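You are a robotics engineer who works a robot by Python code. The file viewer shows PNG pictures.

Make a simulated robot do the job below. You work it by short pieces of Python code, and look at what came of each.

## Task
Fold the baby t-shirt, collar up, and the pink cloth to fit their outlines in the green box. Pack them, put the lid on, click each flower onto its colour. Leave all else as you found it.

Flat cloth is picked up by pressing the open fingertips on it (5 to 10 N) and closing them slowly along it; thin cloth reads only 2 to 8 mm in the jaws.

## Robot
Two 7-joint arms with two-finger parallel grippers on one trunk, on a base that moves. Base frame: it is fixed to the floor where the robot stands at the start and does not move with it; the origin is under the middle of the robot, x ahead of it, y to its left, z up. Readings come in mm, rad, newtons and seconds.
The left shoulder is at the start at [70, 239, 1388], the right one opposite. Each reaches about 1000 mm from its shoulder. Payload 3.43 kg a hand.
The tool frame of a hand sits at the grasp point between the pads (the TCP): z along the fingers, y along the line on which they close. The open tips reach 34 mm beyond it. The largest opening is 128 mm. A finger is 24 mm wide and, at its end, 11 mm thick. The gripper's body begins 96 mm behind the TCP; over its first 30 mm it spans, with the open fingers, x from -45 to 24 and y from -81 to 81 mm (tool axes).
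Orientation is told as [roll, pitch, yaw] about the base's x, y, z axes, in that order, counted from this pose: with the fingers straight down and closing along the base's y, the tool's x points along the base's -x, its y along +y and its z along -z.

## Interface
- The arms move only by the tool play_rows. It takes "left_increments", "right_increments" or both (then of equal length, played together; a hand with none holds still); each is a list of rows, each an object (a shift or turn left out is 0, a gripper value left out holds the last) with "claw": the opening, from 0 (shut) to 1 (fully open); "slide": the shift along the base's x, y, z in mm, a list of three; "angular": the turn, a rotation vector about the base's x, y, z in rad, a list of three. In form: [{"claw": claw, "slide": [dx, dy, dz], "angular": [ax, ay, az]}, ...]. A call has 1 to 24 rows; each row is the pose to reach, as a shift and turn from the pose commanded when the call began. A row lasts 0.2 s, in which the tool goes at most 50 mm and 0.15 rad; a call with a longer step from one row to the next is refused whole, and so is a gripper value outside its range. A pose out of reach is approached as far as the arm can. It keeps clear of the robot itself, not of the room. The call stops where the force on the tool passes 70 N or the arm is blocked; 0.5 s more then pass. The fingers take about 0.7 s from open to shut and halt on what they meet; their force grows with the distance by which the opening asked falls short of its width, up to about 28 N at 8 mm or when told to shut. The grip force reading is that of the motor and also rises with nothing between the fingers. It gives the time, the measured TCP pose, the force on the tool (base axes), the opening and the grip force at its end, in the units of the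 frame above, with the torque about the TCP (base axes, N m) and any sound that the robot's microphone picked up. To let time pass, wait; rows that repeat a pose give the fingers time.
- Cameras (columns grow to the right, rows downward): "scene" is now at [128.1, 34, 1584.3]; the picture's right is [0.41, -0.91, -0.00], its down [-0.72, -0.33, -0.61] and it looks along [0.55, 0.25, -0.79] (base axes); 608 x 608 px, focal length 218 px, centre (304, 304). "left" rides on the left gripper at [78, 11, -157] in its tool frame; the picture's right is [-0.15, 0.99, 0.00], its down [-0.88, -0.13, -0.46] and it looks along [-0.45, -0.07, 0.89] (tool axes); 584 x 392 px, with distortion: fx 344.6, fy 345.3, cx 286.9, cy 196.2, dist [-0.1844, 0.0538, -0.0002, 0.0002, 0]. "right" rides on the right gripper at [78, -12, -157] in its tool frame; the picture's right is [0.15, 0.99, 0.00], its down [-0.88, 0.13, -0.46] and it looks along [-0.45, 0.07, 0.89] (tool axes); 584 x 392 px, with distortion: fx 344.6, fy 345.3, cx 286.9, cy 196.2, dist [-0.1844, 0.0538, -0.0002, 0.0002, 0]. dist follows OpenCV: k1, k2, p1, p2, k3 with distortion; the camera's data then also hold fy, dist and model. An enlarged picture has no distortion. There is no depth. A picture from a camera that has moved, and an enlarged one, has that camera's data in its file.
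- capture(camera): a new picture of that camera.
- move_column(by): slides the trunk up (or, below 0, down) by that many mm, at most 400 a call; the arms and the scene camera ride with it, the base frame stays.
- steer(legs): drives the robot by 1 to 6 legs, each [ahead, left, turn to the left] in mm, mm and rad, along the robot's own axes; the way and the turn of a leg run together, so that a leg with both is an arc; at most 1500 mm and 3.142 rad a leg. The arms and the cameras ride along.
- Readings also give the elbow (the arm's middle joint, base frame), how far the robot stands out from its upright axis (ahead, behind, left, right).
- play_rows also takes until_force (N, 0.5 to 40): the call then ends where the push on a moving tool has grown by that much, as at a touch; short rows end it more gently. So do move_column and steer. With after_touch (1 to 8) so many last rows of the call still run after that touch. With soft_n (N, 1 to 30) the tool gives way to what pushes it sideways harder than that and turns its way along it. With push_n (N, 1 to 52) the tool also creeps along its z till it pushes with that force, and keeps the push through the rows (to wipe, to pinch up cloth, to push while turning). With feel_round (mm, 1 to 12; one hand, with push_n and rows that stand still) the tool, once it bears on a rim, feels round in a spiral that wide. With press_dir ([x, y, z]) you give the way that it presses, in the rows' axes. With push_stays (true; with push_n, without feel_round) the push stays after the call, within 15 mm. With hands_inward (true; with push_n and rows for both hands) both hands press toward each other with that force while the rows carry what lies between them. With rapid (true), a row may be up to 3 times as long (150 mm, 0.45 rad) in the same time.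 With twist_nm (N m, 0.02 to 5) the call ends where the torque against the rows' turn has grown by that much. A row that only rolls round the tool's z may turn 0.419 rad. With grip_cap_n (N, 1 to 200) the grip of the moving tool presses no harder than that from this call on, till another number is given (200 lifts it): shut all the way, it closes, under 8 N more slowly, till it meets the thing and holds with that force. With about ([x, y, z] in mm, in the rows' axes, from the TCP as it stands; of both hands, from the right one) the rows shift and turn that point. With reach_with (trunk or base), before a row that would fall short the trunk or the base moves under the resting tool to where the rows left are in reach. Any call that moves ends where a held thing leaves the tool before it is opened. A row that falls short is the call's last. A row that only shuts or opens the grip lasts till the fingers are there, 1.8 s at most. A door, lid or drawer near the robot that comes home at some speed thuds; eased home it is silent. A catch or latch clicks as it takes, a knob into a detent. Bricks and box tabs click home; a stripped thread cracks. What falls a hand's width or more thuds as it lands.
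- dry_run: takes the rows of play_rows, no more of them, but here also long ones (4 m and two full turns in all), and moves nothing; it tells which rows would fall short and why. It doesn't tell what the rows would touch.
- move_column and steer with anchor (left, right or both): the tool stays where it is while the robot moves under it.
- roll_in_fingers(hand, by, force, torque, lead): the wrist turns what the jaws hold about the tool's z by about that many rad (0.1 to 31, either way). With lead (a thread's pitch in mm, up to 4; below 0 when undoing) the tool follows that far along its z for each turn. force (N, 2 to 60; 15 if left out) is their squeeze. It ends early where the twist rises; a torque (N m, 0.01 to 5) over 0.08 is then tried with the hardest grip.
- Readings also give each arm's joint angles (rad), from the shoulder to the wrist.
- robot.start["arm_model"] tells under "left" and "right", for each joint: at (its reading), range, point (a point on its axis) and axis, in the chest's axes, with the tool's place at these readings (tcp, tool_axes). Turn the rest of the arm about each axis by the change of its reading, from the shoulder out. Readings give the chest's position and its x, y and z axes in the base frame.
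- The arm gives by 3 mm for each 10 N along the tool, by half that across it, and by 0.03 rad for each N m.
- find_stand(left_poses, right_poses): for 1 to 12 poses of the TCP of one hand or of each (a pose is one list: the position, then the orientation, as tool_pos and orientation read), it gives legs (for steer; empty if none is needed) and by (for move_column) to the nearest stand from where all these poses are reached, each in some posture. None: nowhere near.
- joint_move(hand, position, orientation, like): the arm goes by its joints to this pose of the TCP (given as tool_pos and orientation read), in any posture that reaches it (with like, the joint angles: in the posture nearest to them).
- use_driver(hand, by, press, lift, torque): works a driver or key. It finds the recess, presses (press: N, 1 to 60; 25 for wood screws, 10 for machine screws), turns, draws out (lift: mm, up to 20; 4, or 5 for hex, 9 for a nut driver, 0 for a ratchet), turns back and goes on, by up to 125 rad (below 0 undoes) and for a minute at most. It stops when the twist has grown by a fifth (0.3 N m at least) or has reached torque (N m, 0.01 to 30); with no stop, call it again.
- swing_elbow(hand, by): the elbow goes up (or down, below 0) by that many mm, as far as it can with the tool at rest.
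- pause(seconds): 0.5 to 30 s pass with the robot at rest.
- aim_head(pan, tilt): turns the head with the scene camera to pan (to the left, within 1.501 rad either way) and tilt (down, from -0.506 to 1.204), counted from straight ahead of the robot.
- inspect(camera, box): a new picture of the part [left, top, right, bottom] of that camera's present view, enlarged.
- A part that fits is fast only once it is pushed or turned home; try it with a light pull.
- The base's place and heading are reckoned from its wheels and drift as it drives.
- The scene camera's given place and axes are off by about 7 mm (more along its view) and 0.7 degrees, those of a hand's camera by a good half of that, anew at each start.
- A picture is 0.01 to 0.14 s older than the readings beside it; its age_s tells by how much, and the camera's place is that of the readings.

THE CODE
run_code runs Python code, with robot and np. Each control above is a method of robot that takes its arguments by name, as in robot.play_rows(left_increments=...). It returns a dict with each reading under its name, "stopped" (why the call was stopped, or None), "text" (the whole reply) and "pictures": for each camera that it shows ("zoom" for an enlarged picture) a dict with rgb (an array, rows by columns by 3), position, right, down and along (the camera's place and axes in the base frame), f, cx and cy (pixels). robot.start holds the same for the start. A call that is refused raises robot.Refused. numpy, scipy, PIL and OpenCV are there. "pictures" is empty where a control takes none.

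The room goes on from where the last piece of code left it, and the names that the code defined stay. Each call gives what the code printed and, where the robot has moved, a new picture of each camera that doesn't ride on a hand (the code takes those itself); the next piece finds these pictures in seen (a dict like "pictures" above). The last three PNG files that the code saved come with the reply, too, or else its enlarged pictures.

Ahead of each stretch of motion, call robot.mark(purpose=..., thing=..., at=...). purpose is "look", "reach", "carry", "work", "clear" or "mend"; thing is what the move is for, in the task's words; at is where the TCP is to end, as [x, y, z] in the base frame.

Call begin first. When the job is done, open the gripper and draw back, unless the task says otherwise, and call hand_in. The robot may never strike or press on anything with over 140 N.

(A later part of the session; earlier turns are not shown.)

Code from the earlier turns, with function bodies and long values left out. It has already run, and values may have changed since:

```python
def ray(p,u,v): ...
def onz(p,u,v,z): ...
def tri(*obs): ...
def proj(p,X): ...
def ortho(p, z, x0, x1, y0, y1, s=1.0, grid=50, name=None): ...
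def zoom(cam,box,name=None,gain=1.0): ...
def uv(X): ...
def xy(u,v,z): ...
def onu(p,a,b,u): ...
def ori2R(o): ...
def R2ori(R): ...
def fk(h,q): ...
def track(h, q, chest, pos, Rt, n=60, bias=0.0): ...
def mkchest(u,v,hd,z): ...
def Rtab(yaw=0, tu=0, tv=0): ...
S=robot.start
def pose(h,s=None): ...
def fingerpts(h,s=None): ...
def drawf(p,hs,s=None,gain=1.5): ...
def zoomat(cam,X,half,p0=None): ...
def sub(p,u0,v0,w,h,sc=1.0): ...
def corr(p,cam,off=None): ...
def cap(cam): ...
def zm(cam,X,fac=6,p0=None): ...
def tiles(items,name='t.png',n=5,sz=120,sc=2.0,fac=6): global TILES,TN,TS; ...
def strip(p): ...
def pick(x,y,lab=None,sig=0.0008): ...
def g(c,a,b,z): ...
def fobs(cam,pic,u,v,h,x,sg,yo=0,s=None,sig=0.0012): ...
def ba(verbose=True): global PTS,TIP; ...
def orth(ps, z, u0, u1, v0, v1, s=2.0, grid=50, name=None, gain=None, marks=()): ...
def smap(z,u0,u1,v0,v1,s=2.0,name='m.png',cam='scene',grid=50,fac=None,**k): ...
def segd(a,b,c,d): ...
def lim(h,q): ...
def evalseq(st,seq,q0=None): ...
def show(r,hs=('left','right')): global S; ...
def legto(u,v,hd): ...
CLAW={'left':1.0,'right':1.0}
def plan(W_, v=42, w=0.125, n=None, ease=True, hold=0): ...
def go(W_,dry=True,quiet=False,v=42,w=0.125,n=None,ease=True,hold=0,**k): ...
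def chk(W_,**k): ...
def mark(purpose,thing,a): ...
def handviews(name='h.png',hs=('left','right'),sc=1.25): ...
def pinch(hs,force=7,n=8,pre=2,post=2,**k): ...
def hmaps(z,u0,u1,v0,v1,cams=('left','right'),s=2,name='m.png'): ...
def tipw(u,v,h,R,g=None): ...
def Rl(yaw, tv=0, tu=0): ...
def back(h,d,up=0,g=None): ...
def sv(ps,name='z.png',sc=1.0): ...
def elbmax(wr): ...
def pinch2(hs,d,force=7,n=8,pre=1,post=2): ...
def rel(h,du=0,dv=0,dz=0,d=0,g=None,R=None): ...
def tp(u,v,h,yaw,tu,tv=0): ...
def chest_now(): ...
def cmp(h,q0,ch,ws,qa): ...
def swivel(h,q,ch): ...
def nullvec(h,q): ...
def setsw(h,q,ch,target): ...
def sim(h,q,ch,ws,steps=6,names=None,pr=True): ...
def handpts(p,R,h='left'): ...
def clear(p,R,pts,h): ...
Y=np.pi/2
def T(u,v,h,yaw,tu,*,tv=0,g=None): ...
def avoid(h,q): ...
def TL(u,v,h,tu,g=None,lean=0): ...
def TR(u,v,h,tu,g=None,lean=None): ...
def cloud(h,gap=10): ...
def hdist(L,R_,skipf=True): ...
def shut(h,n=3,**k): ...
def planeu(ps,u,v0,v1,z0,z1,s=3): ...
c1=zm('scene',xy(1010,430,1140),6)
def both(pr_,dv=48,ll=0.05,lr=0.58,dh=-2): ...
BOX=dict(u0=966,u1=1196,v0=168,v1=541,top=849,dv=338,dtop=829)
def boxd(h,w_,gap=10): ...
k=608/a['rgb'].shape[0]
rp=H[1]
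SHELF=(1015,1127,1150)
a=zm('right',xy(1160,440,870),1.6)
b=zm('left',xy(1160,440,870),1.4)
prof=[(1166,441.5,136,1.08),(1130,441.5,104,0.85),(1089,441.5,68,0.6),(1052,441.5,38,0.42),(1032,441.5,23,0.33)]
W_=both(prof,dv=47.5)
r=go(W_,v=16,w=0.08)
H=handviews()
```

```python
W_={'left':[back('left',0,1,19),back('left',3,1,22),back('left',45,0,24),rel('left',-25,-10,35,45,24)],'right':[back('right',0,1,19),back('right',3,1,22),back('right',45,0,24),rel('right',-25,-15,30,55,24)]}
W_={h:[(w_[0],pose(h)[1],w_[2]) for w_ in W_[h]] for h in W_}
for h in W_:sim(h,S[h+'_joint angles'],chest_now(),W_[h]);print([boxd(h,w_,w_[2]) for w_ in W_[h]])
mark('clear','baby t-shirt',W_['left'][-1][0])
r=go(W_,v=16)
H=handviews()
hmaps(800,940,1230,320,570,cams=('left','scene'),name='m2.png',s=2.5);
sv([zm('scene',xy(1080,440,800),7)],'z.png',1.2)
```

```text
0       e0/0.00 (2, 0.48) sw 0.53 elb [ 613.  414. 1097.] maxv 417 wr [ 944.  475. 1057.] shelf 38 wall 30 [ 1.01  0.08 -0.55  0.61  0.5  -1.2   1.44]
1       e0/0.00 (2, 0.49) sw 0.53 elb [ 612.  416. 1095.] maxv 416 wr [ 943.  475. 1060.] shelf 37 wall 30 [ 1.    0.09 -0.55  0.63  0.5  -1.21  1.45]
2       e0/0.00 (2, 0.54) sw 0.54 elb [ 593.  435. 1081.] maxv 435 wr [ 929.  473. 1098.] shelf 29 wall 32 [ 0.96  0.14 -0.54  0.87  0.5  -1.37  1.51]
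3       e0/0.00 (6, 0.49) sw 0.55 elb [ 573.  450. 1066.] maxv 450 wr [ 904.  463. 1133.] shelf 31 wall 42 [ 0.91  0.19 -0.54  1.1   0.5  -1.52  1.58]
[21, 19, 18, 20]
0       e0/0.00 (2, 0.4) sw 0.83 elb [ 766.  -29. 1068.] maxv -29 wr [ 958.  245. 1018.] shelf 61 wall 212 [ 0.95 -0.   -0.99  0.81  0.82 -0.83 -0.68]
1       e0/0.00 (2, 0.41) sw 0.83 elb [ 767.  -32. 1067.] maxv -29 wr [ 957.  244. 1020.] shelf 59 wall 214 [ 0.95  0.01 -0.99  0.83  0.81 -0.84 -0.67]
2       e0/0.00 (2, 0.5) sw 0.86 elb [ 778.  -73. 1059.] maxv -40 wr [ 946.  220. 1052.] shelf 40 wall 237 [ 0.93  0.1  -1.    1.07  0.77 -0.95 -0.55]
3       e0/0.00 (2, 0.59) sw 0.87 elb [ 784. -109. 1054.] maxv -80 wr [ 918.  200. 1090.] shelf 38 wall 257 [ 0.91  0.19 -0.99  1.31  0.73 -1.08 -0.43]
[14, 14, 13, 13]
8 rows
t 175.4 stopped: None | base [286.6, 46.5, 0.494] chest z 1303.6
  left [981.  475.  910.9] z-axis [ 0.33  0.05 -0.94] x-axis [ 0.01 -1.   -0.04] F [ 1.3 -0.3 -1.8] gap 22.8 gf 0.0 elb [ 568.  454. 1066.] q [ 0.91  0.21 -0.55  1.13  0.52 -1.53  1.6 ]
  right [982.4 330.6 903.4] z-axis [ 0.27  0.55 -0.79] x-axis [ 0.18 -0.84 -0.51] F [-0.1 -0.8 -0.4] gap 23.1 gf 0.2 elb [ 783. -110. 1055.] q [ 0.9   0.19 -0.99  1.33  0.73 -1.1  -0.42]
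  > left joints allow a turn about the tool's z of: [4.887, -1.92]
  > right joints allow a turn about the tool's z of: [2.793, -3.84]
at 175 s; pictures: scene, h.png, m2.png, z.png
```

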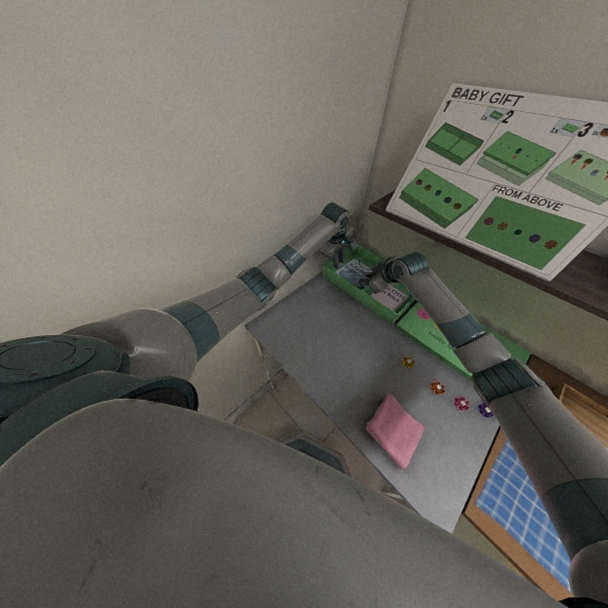

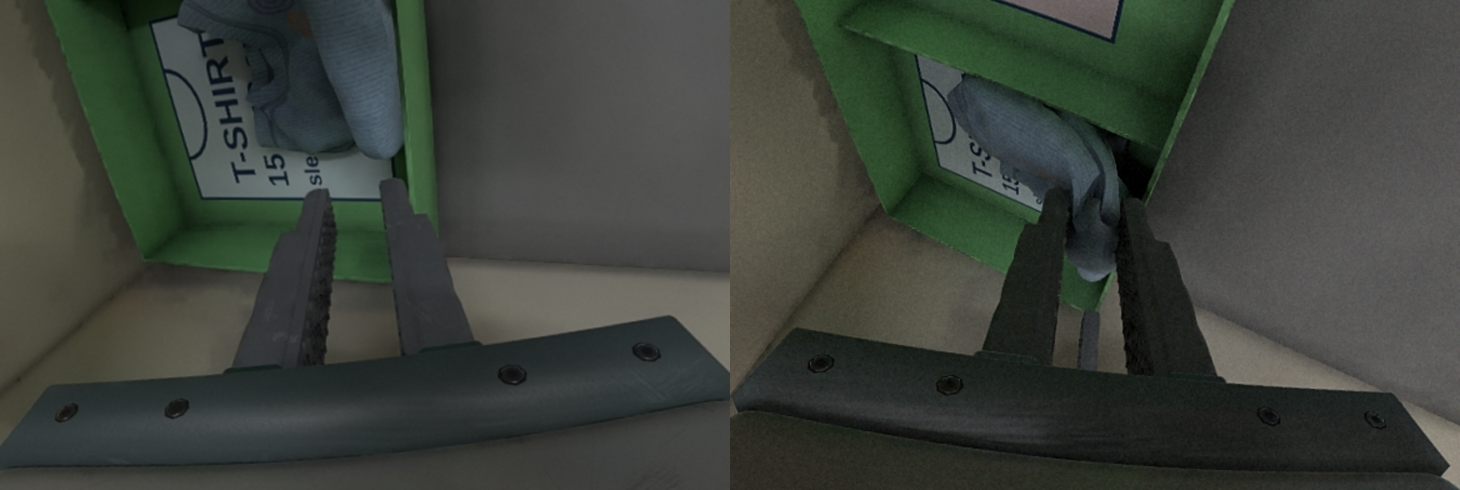

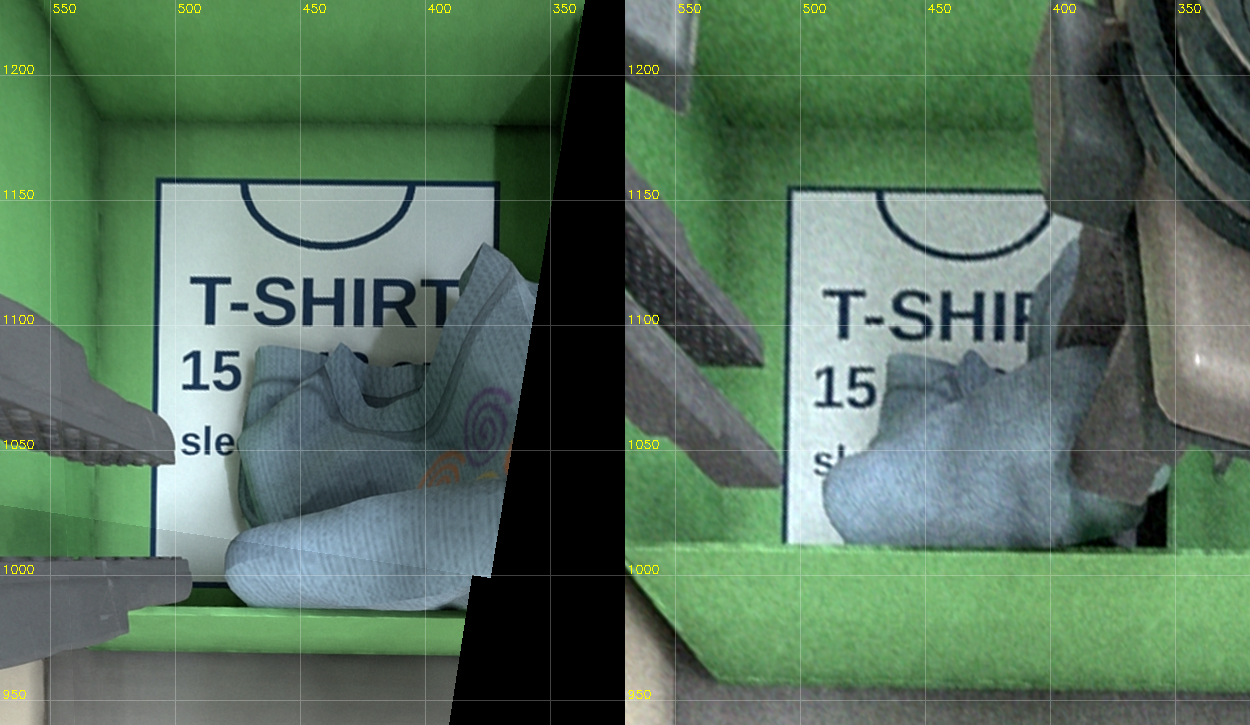

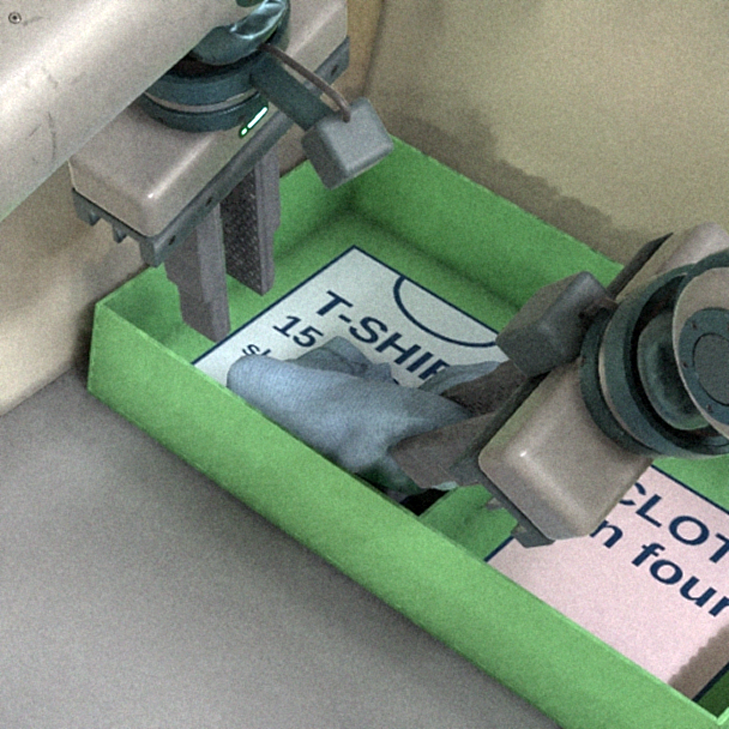

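```python
a=zm('right',xy(995,370,860),2.0);b=zm('scene',xy(1010,420,840),11);c=zm('left',xy(1010,440,830),1.6)
sv([a,b],'z.png');sv([c],'z2.png',1.3)
```

```text
at 175 s; pictures: z.png, z2.png
```

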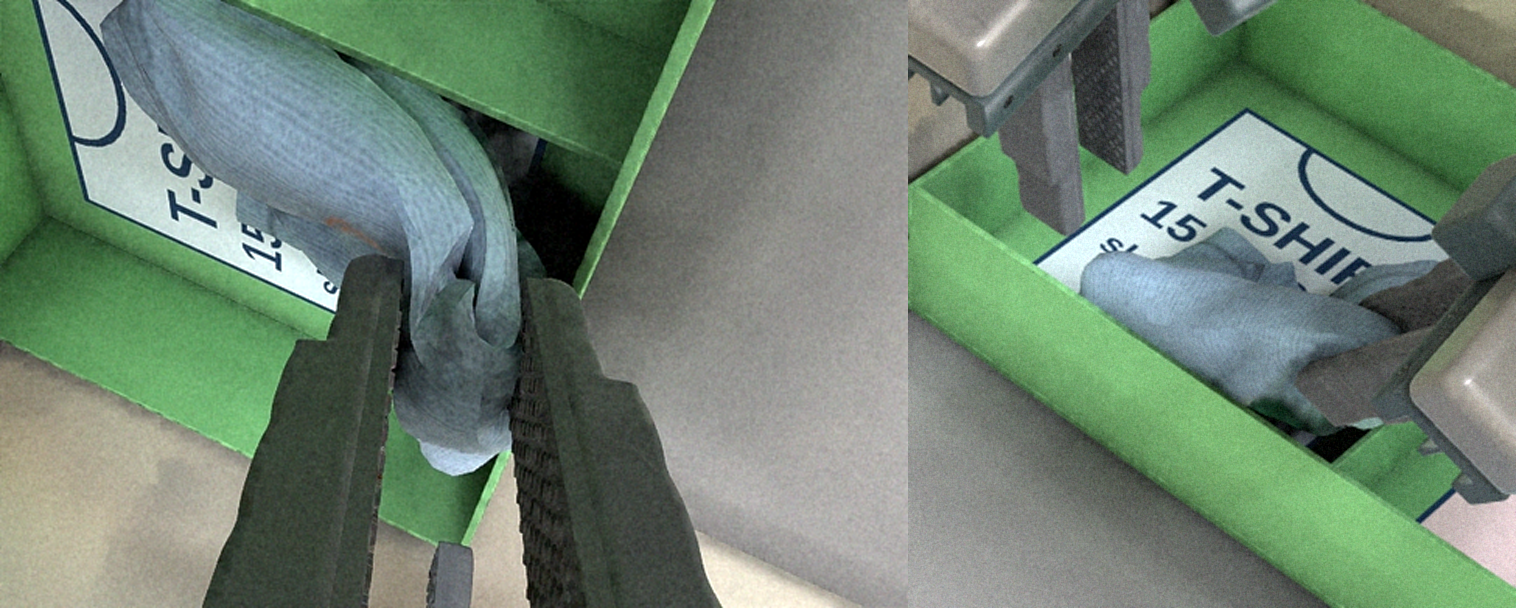

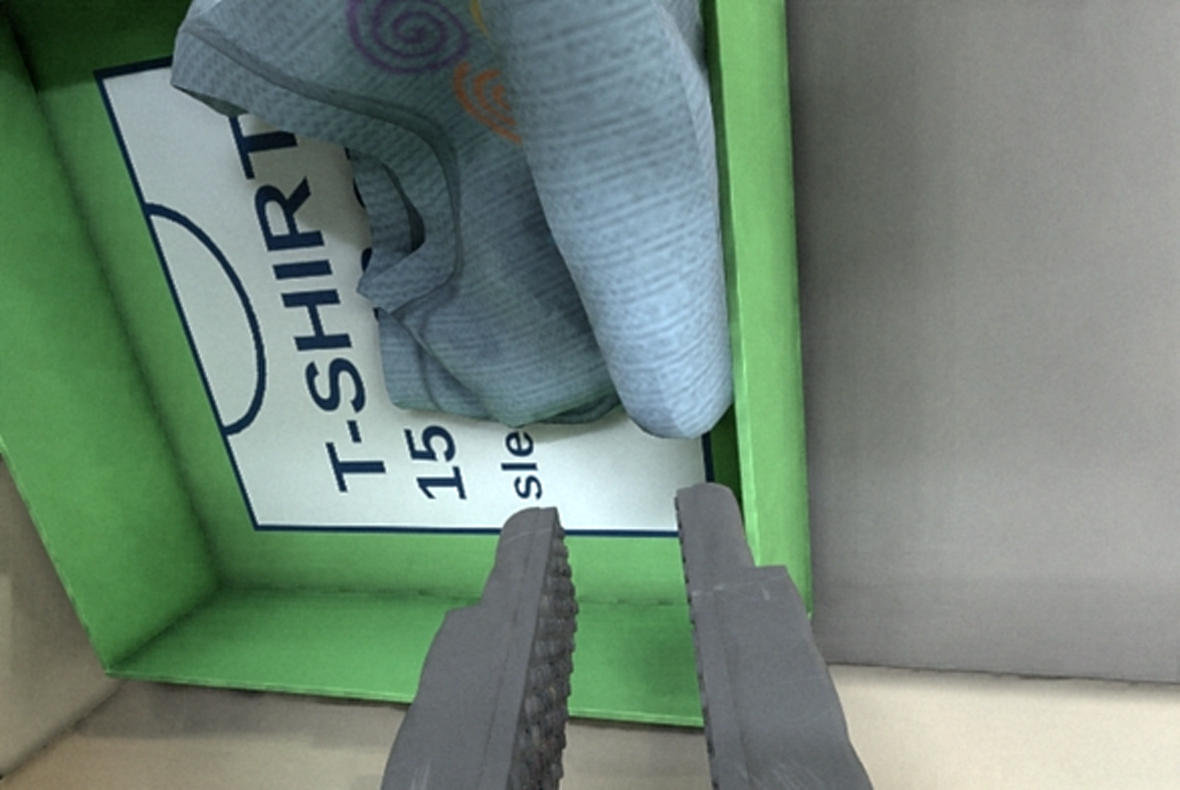

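```python
import inspect as _i
show(S)
ps=handviews()
sv([zm('scene',xy(1040,400,850),4)],'z.png',1.6)
print(BOX, CLAW)
```

```text
t 175.4 stopped: None | base [286.6, 46.5, 0.494] chest z 1303.6
  left [981.  475.  910.9] z-axis [ 0.33  0.05 -0.94] x-axis [ 0.01 -1.   -0.04] F [ 1.3 -0.3 -1.8] gap 22.8 gf 0.0 elb [ 568.  454. 1066.] q [ 0.91  0.21 -0.55  1.13  0.52 -1.53  1.6 ]
  right [982.4 330.6 903.4] z-axis [ 0.27  0.55 -0.79] x-axis [ 0.18 -0.84 -0.51] F [-0.1 -0.8 -0.4] gap 23.1 gf 0.2 elb [ 783. -110. 1055.] q [ 0.9   0.19 -0.99  1.33  0.73 -1.1  -0.42]
  > left joints allow a turn about the tool's z of: [4.887, -1.92]
  > right joints allow a turn about the tool's z of: [2.793, -3.84]
{'u0': 966, 'u1': 1196, 'v0': 168, 'v1': 541, 'top': 849, 'dv': 338, 'dtop': 829} {'left': 0.1875, 'right': 0.1875}
at 175 s; pictures: h.png, z.png
```

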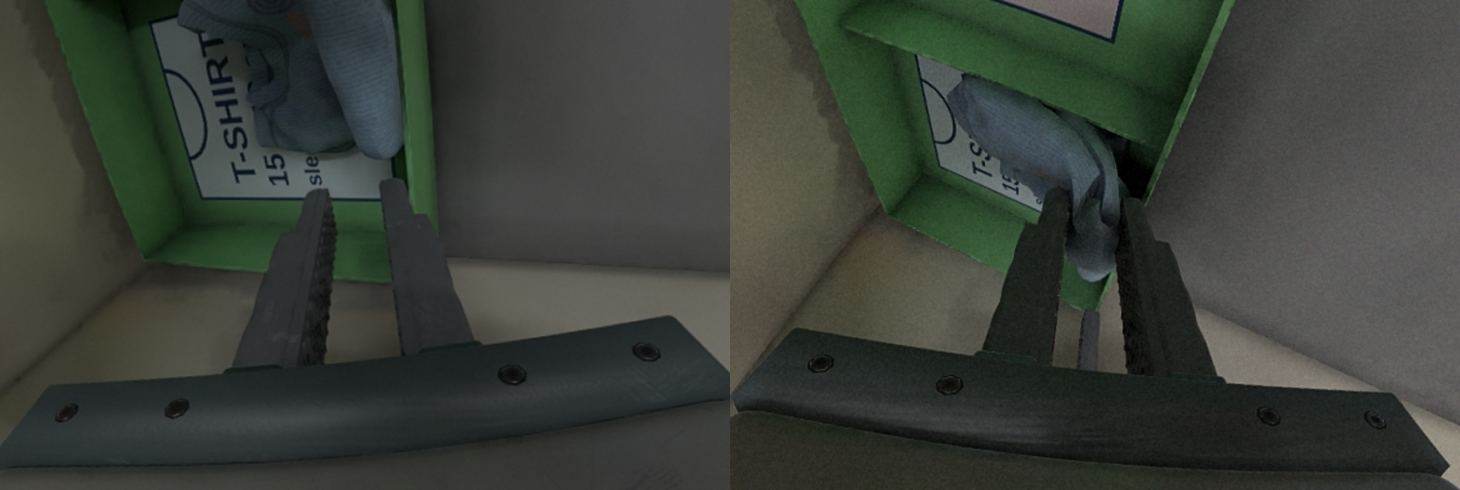

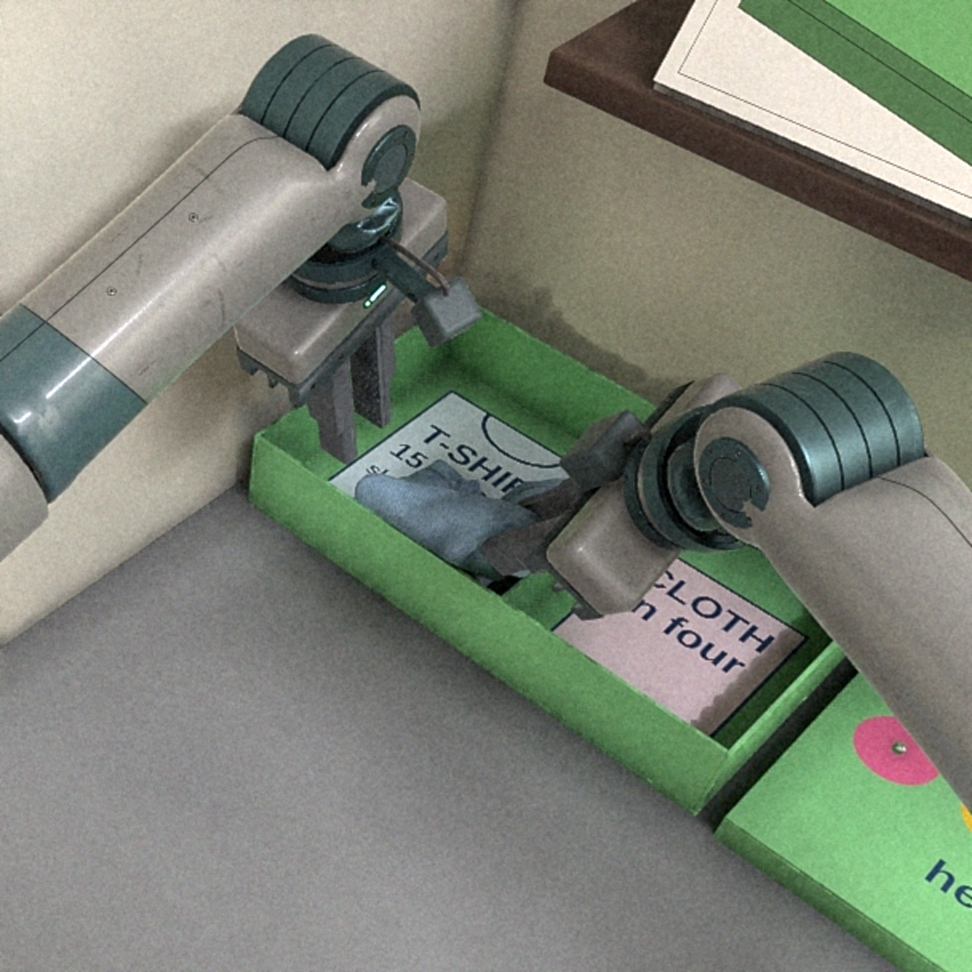

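```python
pl=cap('left');pr=cap('right')
a=zm('left',xy(1020,440,820),2);b=zm('right',xy(1000,375,860),2.2);c=zm('scene',xy(1010,420,830),7)
sv([a,b],'z.png',1.0);sv([c],'z2.png',1.5)
print(a['rgb'].shape,b['rgb'].shape,c['rgb'].shape)
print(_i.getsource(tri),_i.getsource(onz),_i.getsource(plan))
```

```text
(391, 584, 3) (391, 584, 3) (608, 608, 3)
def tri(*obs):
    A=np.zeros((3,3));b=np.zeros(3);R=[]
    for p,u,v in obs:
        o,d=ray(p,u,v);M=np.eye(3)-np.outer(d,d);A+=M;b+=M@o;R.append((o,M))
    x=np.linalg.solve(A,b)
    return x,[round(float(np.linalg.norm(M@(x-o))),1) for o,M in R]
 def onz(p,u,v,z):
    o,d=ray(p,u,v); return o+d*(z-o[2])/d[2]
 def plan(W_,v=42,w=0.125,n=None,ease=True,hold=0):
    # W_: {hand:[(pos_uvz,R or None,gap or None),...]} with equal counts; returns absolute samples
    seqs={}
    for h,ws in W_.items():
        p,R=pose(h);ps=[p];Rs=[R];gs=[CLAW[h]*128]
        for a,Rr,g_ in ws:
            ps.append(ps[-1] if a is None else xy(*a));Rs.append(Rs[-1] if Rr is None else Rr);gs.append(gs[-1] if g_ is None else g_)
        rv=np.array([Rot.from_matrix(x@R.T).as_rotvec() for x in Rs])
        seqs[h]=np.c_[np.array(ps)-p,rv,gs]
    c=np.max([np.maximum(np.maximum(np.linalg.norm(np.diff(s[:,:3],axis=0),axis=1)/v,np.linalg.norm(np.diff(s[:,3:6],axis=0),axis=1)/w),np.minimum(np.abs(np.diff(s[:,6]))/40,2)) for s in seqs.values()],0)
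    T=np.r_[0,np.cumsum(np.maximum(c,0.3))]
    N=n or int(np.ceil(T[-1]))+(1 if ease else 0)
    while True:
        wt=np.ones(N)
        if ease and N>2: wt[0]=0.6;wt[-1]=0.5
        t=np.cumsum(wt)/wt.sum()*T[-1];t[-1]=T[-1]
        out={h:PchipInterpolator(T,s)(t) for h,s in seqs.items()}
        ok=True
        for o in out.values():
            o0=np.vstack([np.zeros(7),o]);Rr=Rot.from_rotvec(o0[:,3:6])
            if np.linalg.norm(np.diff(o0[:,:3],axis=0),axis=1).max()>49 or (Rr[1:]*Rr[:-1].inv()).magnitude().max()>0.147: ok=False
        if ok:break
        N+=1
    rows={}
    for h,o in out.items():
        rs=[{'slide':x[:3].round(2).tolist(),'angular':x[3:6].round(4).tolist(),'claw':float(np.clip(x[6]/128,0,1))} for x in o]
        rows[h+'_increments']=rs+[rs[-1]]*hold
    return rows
at 175 s; pictures: z.png, z2.png
```

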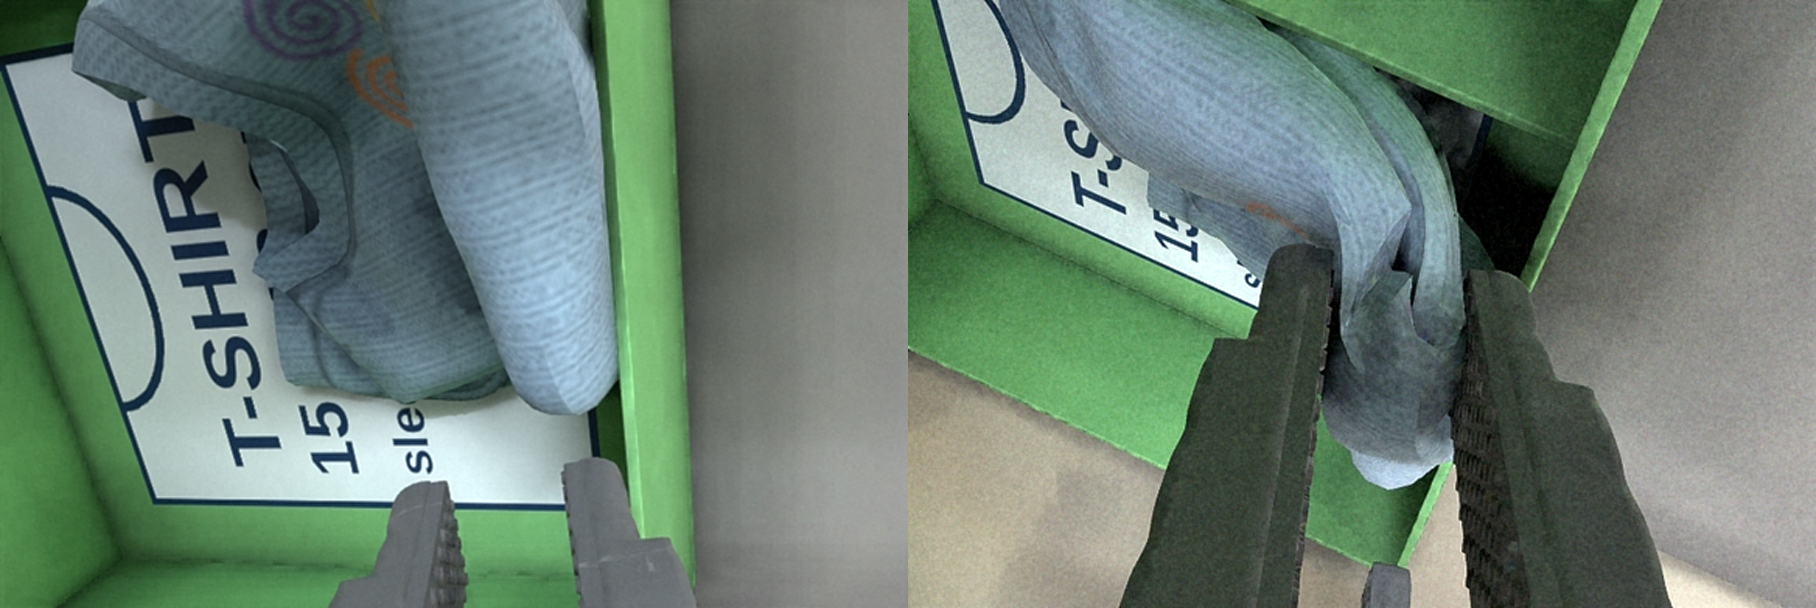

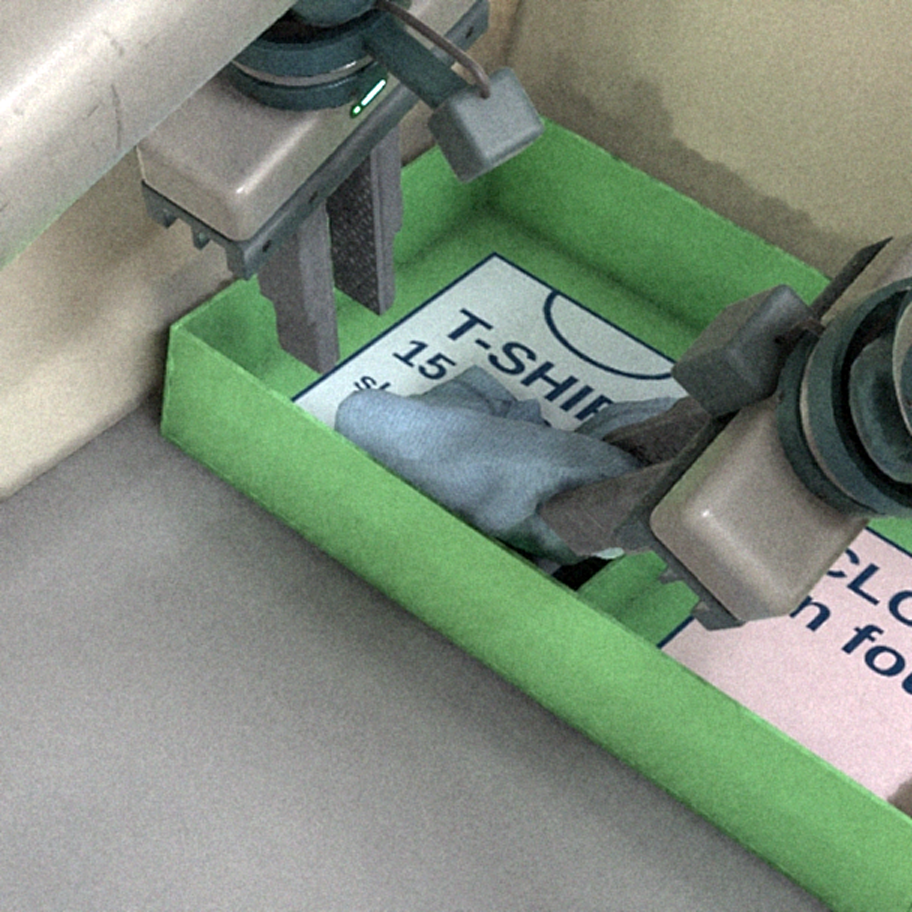

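```python
k=608/391
x,e=tri((a,575/k,412/k),(c,337/1.5,415/1.5),(b,480/k,487/k));print(uv(x).round(),e)
x,e=tri((a,575/k,412/k),(c,337/1.5,415/1.5));print(uv(x).round(),e)
for z in (820,835,850): print(z,[uv(onz(a,p/k,q/k,z)).round()[:2] for p,q in [(575,412),(500,370),(615,370),(445,200),(603,200),(385,10),(570,10)]])
print([uv(onz(a,p/k,q/k,800)).round()[:2] for p,q in [(75,50),(255,270),(290,380),(410,400),(500,385)]])
```

```text
[983. 462. 849.] [1.8, 5.1, 3.8]
[990. 467. 834.] [0.1, 0.1]
820 [array([994., 472.]), array([1013.,  460.]), array([983., 462.]), array([1020.,  418.]), array([982., 422.]), array([1027.,  378.]), array([985., 385.])]
835 [array([990., 467.]), array([1007.,  456.]), array([979., 457.]), array([1014.,  417.]), array([978., 420.]), array([1020.,  379.]), array([981., 385.])]
850 [array([985., 462.]), array([1001.,  451.]), array([975., 453.]), array([1007.,  415.]), array([974., 418.]), array([1013.,  380.]), array([977., 386.])]
[array([1130.,  372.]), array([1092.,  433.]), array([1090.,  466.]), array([1051.,  474.]), array([1022.,  471.])]
at 175 s; pictures: none, as the robot has not moved
```

```python
Rw=T(1032,378,100,Y,.42,tv=.58); Lw=T(1028,474,102,Y,.36,tv=.05,g=58)
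print(hdist(Lw,Rw),boxd('left',Lw,58),boxd('right',Rw,5))
ch=chest_now()
sim('left',S['left_joint angles'],ch,[Lw]);sim('right',S['right_joint angles'],ch,[Rw])
mark('mend','baby t-shirt',Rw[0])
shut('right',n=1)
go({'left':[Lw],'right':[Rw]},v=25)
a=zm('left',xy(1050,460,820),1.6);b=zm('right',xy(1040,405,860),2.0);c=zm('scene',xy(1050,440,830),7)
sv([a,b],'z.png',1.0);sv([c],'z2.png',1.5)
```

```text
37 25 47
0       e0/0.00 (2, 0.55) sw 0.55 elb [ 599.  437. 1091.] maxv 452 wr [ 933.  460. 1134.] shelf 15 wall 44 [ 0.99  0.14 -0.56  0.93  0.5  -1.42  1.56]
0       e0/0.00 (2, 0.51) sw 0.86 elb [ 785.  -70. 1072.] maxv -70 wr [ 940.  230. 1086.] shelf 23 wall 228 [ 0.96  0.1  -1.    1.13  0.69 -0.99 -0.5 ]
t 176.4 stopped: None | base [286.6, 46.5, 0.494] chest z 1303.6
  right [982.4 330.4 904. ] z-axis [ 0.27  0.55 -0.79] x-axis [ 0.18 -0.84 -0.52] F [-0.4 -0.6 -0.2] gap 9.1 gf 27.7 elb [ 782. -111. 1054.] q [ 0.9   0.19 -0.99  1.33  0.73 -1.1  -0.42]
  > right joints allow a turn about the tool's z of: [2.793, -3.84]
3 rows
t 177.6 stopped: None | base [286.6, 46.5, 0.494] chest z 1303.6
  left [1015.5  471.8  913.4] z-axis [ 0.35  0.05 -0.93] x-axis [ 0.02 -1.   -0.05] F [-0.3 -0.2 -0.7] gap 57.7 gf 0.1 elb [ 594.  438. 1087.] q [ 0.97  0.15 -0.56  0.97  0.5  -1.44  1.57]
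  right [1019.9  359.1  905.7] z-axis [ 0.34  0.55 -0.76] x-axis [ 0.22 -0.83 -0.51] F [-1.4 -1.   0.2] gap 9.1 gf 27.8 elb [ 784.  -75. 1070.] q [ 0.95  0.11 -0.99  1.16  0.68 -1.   -0.48]
  > left joints allow a turn about the tool's z of: [4.887, -1.92]
  > right joints allow a turn about the tool's z of: [2.793, -3.491]
at 178 s; pictures: scene, z.png, z2.png
```

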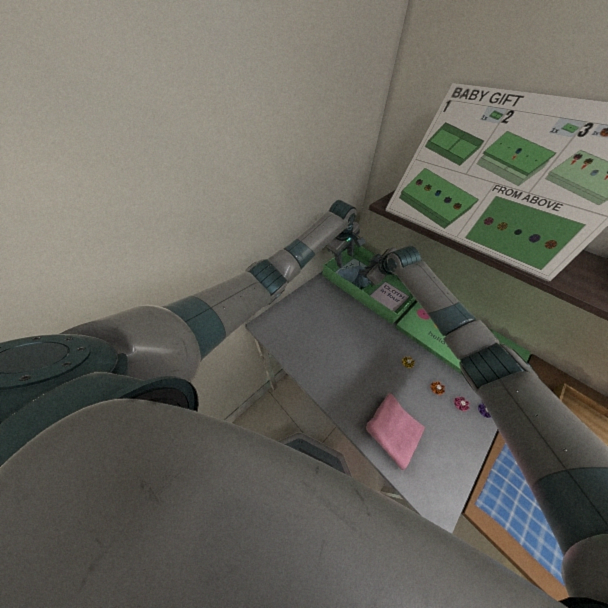

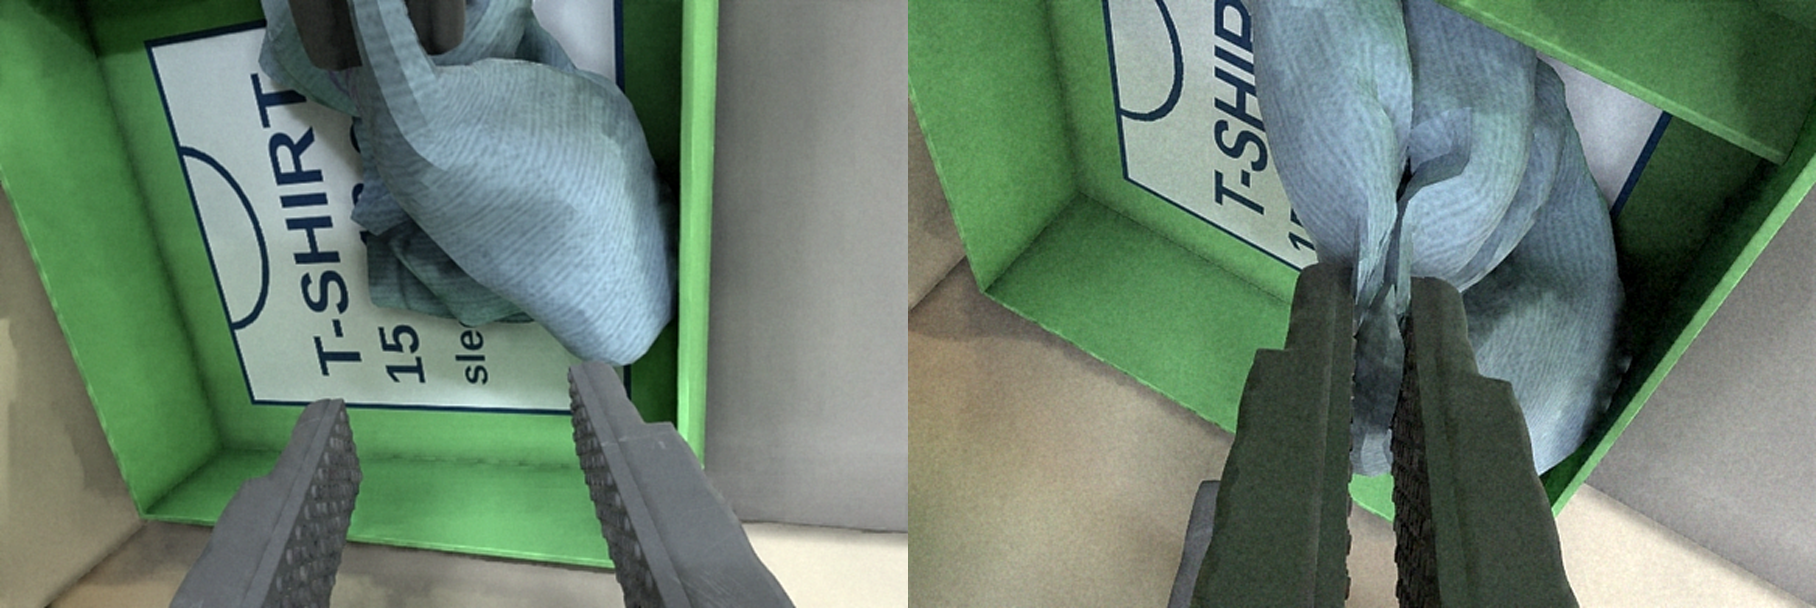

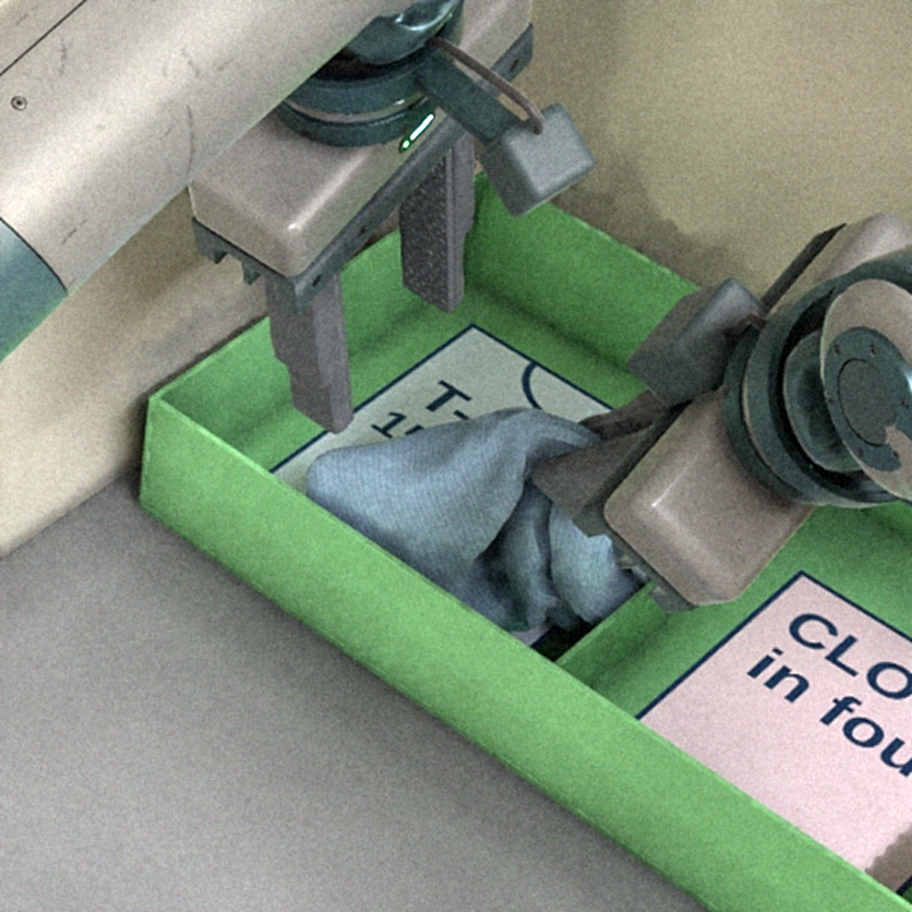

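```python
k=608/391
x,e=tri((a,625/k,362/k),(c,310/1.5,470/1.5));print(uv(x).round(),e)
x,e=tri((a,430/k,170/k),(c,505/1.5,410/1.5));print(uv(x).round(),e)
for z in (815,830,845,860): print(z,[uv(onz(a,p/k,q/k,z)).round()[:2] for p,q in [(625,362),(540,320),(668,320),(480,280),(672,250),(410,210),(655,180)]])
for p,q in [(310,470),(350,450),(400,436),(450,422),(505,410)]:
    print([uv(onz(c,p/1.5,q/1.5,z)).round() for z in (830,850,870)])
ang=Rtab(Y,.05,.05)
for tu in (0,.1,.2,.3):
  for u_ in (1005,1012,1020):
    w_=T(u_,462,45,Y,tu,tv=.05,g=44);print(tu,u_,boxd('left',w_,36),end=' | ')
  print()
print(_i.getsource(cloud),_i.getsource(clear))
```

```text
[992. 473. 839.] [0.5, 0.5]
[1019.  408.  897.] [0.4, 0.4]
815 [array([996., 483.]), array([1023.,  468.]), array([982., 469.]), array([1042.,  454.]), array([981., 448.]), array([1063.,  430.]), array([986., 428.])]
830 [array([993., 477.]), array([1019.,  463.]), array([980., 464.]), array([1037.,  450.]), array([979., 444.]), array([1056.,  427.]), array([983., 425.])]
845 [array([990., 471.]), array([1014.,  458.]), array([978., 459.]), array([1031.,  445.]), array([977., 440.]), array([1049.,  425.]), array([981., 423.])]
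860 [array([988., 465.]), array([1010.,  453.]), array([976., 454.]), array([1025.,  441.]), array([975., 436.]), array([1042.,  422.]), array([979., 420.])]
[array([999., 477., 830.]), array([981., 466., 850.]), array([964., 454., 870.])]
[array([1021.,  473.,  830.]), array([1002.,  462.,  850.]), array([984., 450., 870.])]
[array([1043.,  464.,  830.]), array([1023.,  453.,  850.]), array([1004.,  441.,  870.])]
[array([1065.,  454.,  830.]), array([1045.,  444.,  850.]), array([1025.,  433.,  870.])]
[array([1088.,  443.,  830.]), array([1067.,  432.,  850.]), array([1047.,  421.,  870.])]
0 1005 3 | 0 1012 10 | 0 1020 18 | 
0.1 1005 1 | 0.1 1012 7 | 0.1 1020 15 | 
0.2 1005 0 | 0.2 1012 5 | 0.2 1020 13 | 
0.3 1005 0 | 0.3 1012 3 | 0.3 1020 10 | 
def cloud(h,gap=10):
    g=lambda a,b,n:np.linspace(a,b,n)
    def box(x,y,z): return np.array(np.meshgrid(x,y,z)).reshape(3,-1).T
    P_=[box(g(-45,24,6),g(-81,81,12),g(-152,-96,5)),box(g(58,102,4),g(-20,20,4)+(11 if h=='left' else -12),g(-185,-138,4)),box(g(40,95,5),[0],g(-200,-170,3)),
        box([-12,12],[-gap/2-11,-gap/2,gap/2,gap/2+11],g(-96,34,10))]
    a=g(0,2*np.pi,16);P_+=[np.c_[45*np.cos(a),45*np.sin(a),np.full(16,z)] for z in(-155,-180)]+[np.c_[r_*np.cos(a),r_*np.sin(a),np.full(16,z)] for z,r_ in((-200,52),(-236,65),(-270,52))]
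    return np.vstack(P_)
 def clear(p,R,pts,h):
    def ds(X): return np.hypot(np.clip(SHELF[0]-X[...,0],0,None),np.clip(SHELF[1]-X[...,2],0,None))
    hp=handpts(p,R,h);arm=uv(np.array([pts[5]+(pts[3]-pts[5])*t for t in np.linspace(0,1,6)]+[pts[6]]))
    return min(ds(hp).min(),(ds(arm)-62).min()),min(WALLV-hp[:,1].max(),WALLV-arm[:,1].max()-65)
at 178 s; pictures: none, as the robot has not moved
```

```python
Rw=T(1068,388,128,Y,.68,tv=.62); Lw=T(1022,478,112,Y,.36,tv=.03,g=58)
print(hdist(Lw,Rw),boxd('left',Lw,58),boxd('right',Rw,5))
ch=chest_now()
sim('left',S['left_joint angles'],ch,[Lw]);sim('right',S['right_joint angles'],ch,[Rw])
```

```text
43 30 73
0       e0/0.00 (6, 0.55) sw 0.54 elb [ 594.  444. 1091.] maxv 444 wr [ 927.  470. 1144.] shelf 15 wall 35 [ 0.98  0.16 -0.54  0.97  0.53 -1.45  1.55]
0       e0/0.00 (2, 0.51) sw 0.89 elb [ 784.  -74. 1069.] maxv -74 wr [ 930.  231. 1079.] shelf 28 wall 223 [ 0.95  0.11 -1.03  1.15  0.47 -0.84 -0.48]
at 178 s; pictures: none, as the robot has not moved
```

```python
mark('mend','baby t-shirt',Rw[0])
go({'left':[Lw],'right':[Rw]},v=25)
a=zm('left',xy(1040,450,830),1.6);b=zm('right',xy(1040,405,860),1.6);c=zm('scene',xy(1050,440,840),7)
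sv([a,b],'z.png',1.0);sv([c],'z2.png',1.5)
```

```text
4 rows
t 178.9 stopped: None | base [286.6, 46.6, 0.494] chest z 1303.6
  left [1011.   477.2  924.1] z-axis [ 0.35  0.03 -0.94] x-axis [ 0.01 -1.   -0.02] F [ 1.5 -0.3 -1.7] gap 57.7 gf 0.0 elb [ 590.  445. 1089.] q [ 0.98  0.17 -0.53  1.    0.53 -1.47  1.55]
  right [1050.8  368.5  929.2] z-axis [ 0.51  0.58 -0.64] x-axis [ 0.37 -0.82 -0.45] F [-0.5 -0.9 -0.3] gap 9.1 gf 27.4 elb [ 783.  -77. 1068.] q [ 0.95  0.12 -1.03  1.17  0.46 -0.86 -0.47]
  > left joints allow a turn about the tool's z of: [4.887, -2.094]
  > right joints allow a turn about the tool's z of: [2.269, -4.189]
at 179 s; pictures: scene, z.png, z2.png
```

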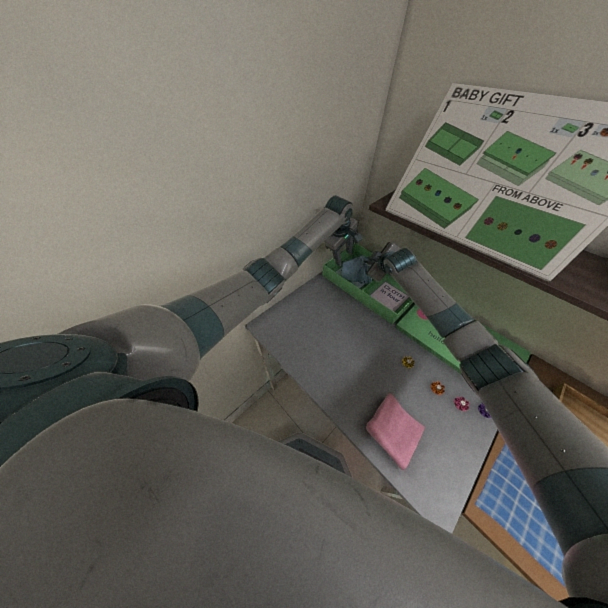

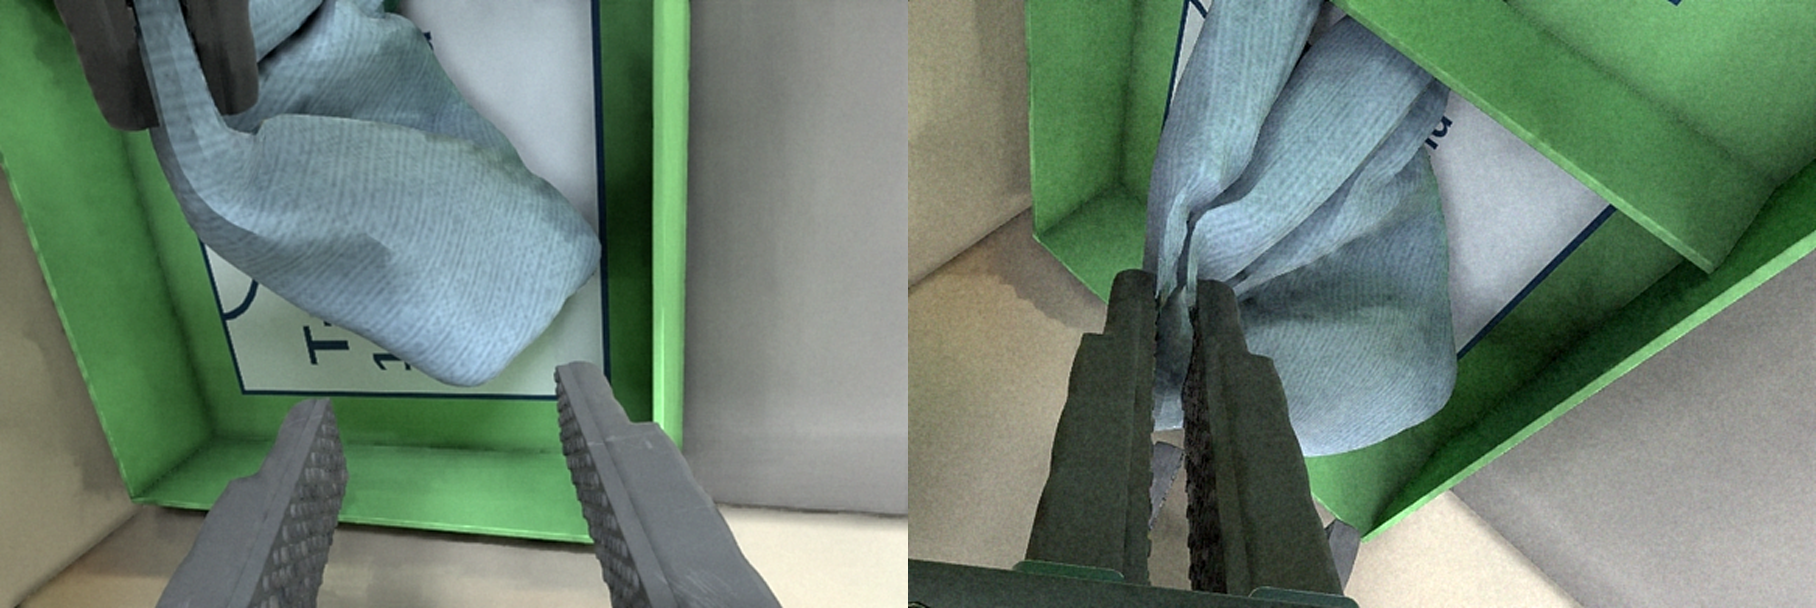

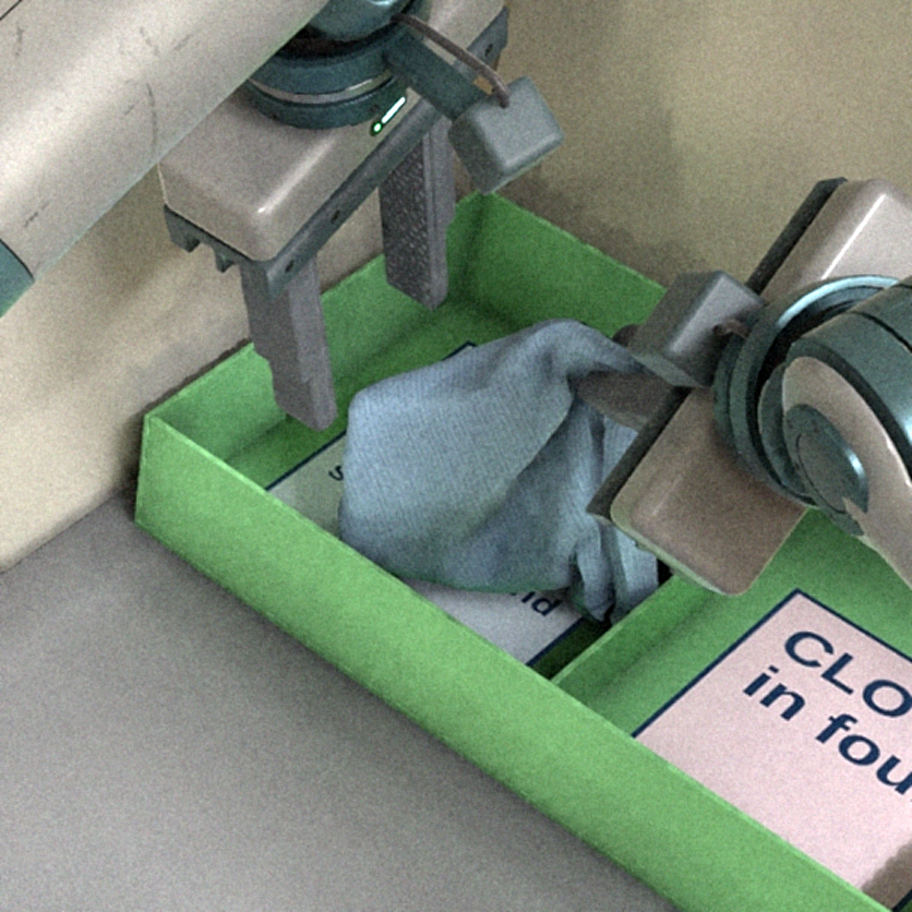

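```python
k=608/391
x,e=tri((a,475/k,386/k),(c,352/1.5,397/1.5));print('corner',uv(x).round(),e)
x,e=tri((a,205/k,215/k),(c,555/1.5,320/1.5));print('knee',uv(x).round(),e)
x,e=tri((a,600/k,250/k),(c,340/1.5,535/1.5),(b,(1455-908)/k,395/k));print('low',uv(x).round(),e)
for p,q in [(420,362),(370,337),(300,295)]:
    print([uv(onz(a,p/k,q/k,z)).round() for z in (850,865,880,895)])
for p,q in [(400,377),(450,355),(500,338)]:
    print([uv(onz(c,p/1.5,q/1.5,z)).round() for z in (850,865,880,895)])
```

```text
corner [1026.  480.  862.] [0.3, 0.3]
knee [1057.  416.  923.] [0.5, 0.5]
low [994. 452. 820.] [0.8, 2.9, 2.7]
[array([1048.,  476.,  850.]), array([1041.,  470.,  865.]), array([1034.,  465.,  880.]), array([1027.,  459.,  895.])]
[array([1064.,  467.,  850.]), array([1056.,  462.,  865.]), array([1048.,  457.,  880.]), array([1039.,  452.,  895.])]
[array([1087.,  452.,  850.]), array([1077.,  449.,  865.]), array([1067.,  445.,  880.]), array([1057.,  441.,  895.])]
[array([1062.,  481.,  850.]), array([1047.,  472.,  865.]), array([1031.,  463.,  880.]), array([1016.,  454.,  895.])]
[array([1088.,  475.,  850.]), array([1072.,  466.,  865.]), array([1056.,  457.,  880.]), array([1041.,  448.,  895.])]
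[array([1113.,  467.,  850.]), array([1096.,  458.,  865.]), array([1080.,  449.,  880.]), array([1063.,  440.,  895.])]
at 179 s; pictures: none, as the robot has not moved
```

```python
L1=T(1035,466,106,Y,.36,tv=0,g=72);L2=T(1034,462,68,Y,.33,tv=0,g=72)
Rc=(uv(pose('right')[0]),pose('right')[1],None)
print(hdist(L1,Rc),hdist(L2,Rc),hdist(L1,Rc,False),hdist(L2,Rc,False),boxd('left',L2,72))
sim('left',S['left_joint angles'],chest_now(),[L1,L2])
print(SHELF)
```

```text
31 11 31 11 12
0       e0/0.00 (2, 0.53) sw 0.52 elb [ 606.  433. 1099.] maxv 443 wr [ 940.  466. 1139.] shelf 6 wall 41 [ 1.01  0.13 -0.53  0.88  0.54 -1.41  1.52]
1       e0/0.00 (2, 0.5) sw 0.52 elb [ 611.  420. 1098.] maxv 431 wr [ 947.  462. 1103.] shelf 9 wall 45 [ 1.01  0.1  -0.54  0.77  0.53 -1.34  1.49]
(1015, 1127, 1150)
at 179 s; pictures: none, as the robot has not moved
```

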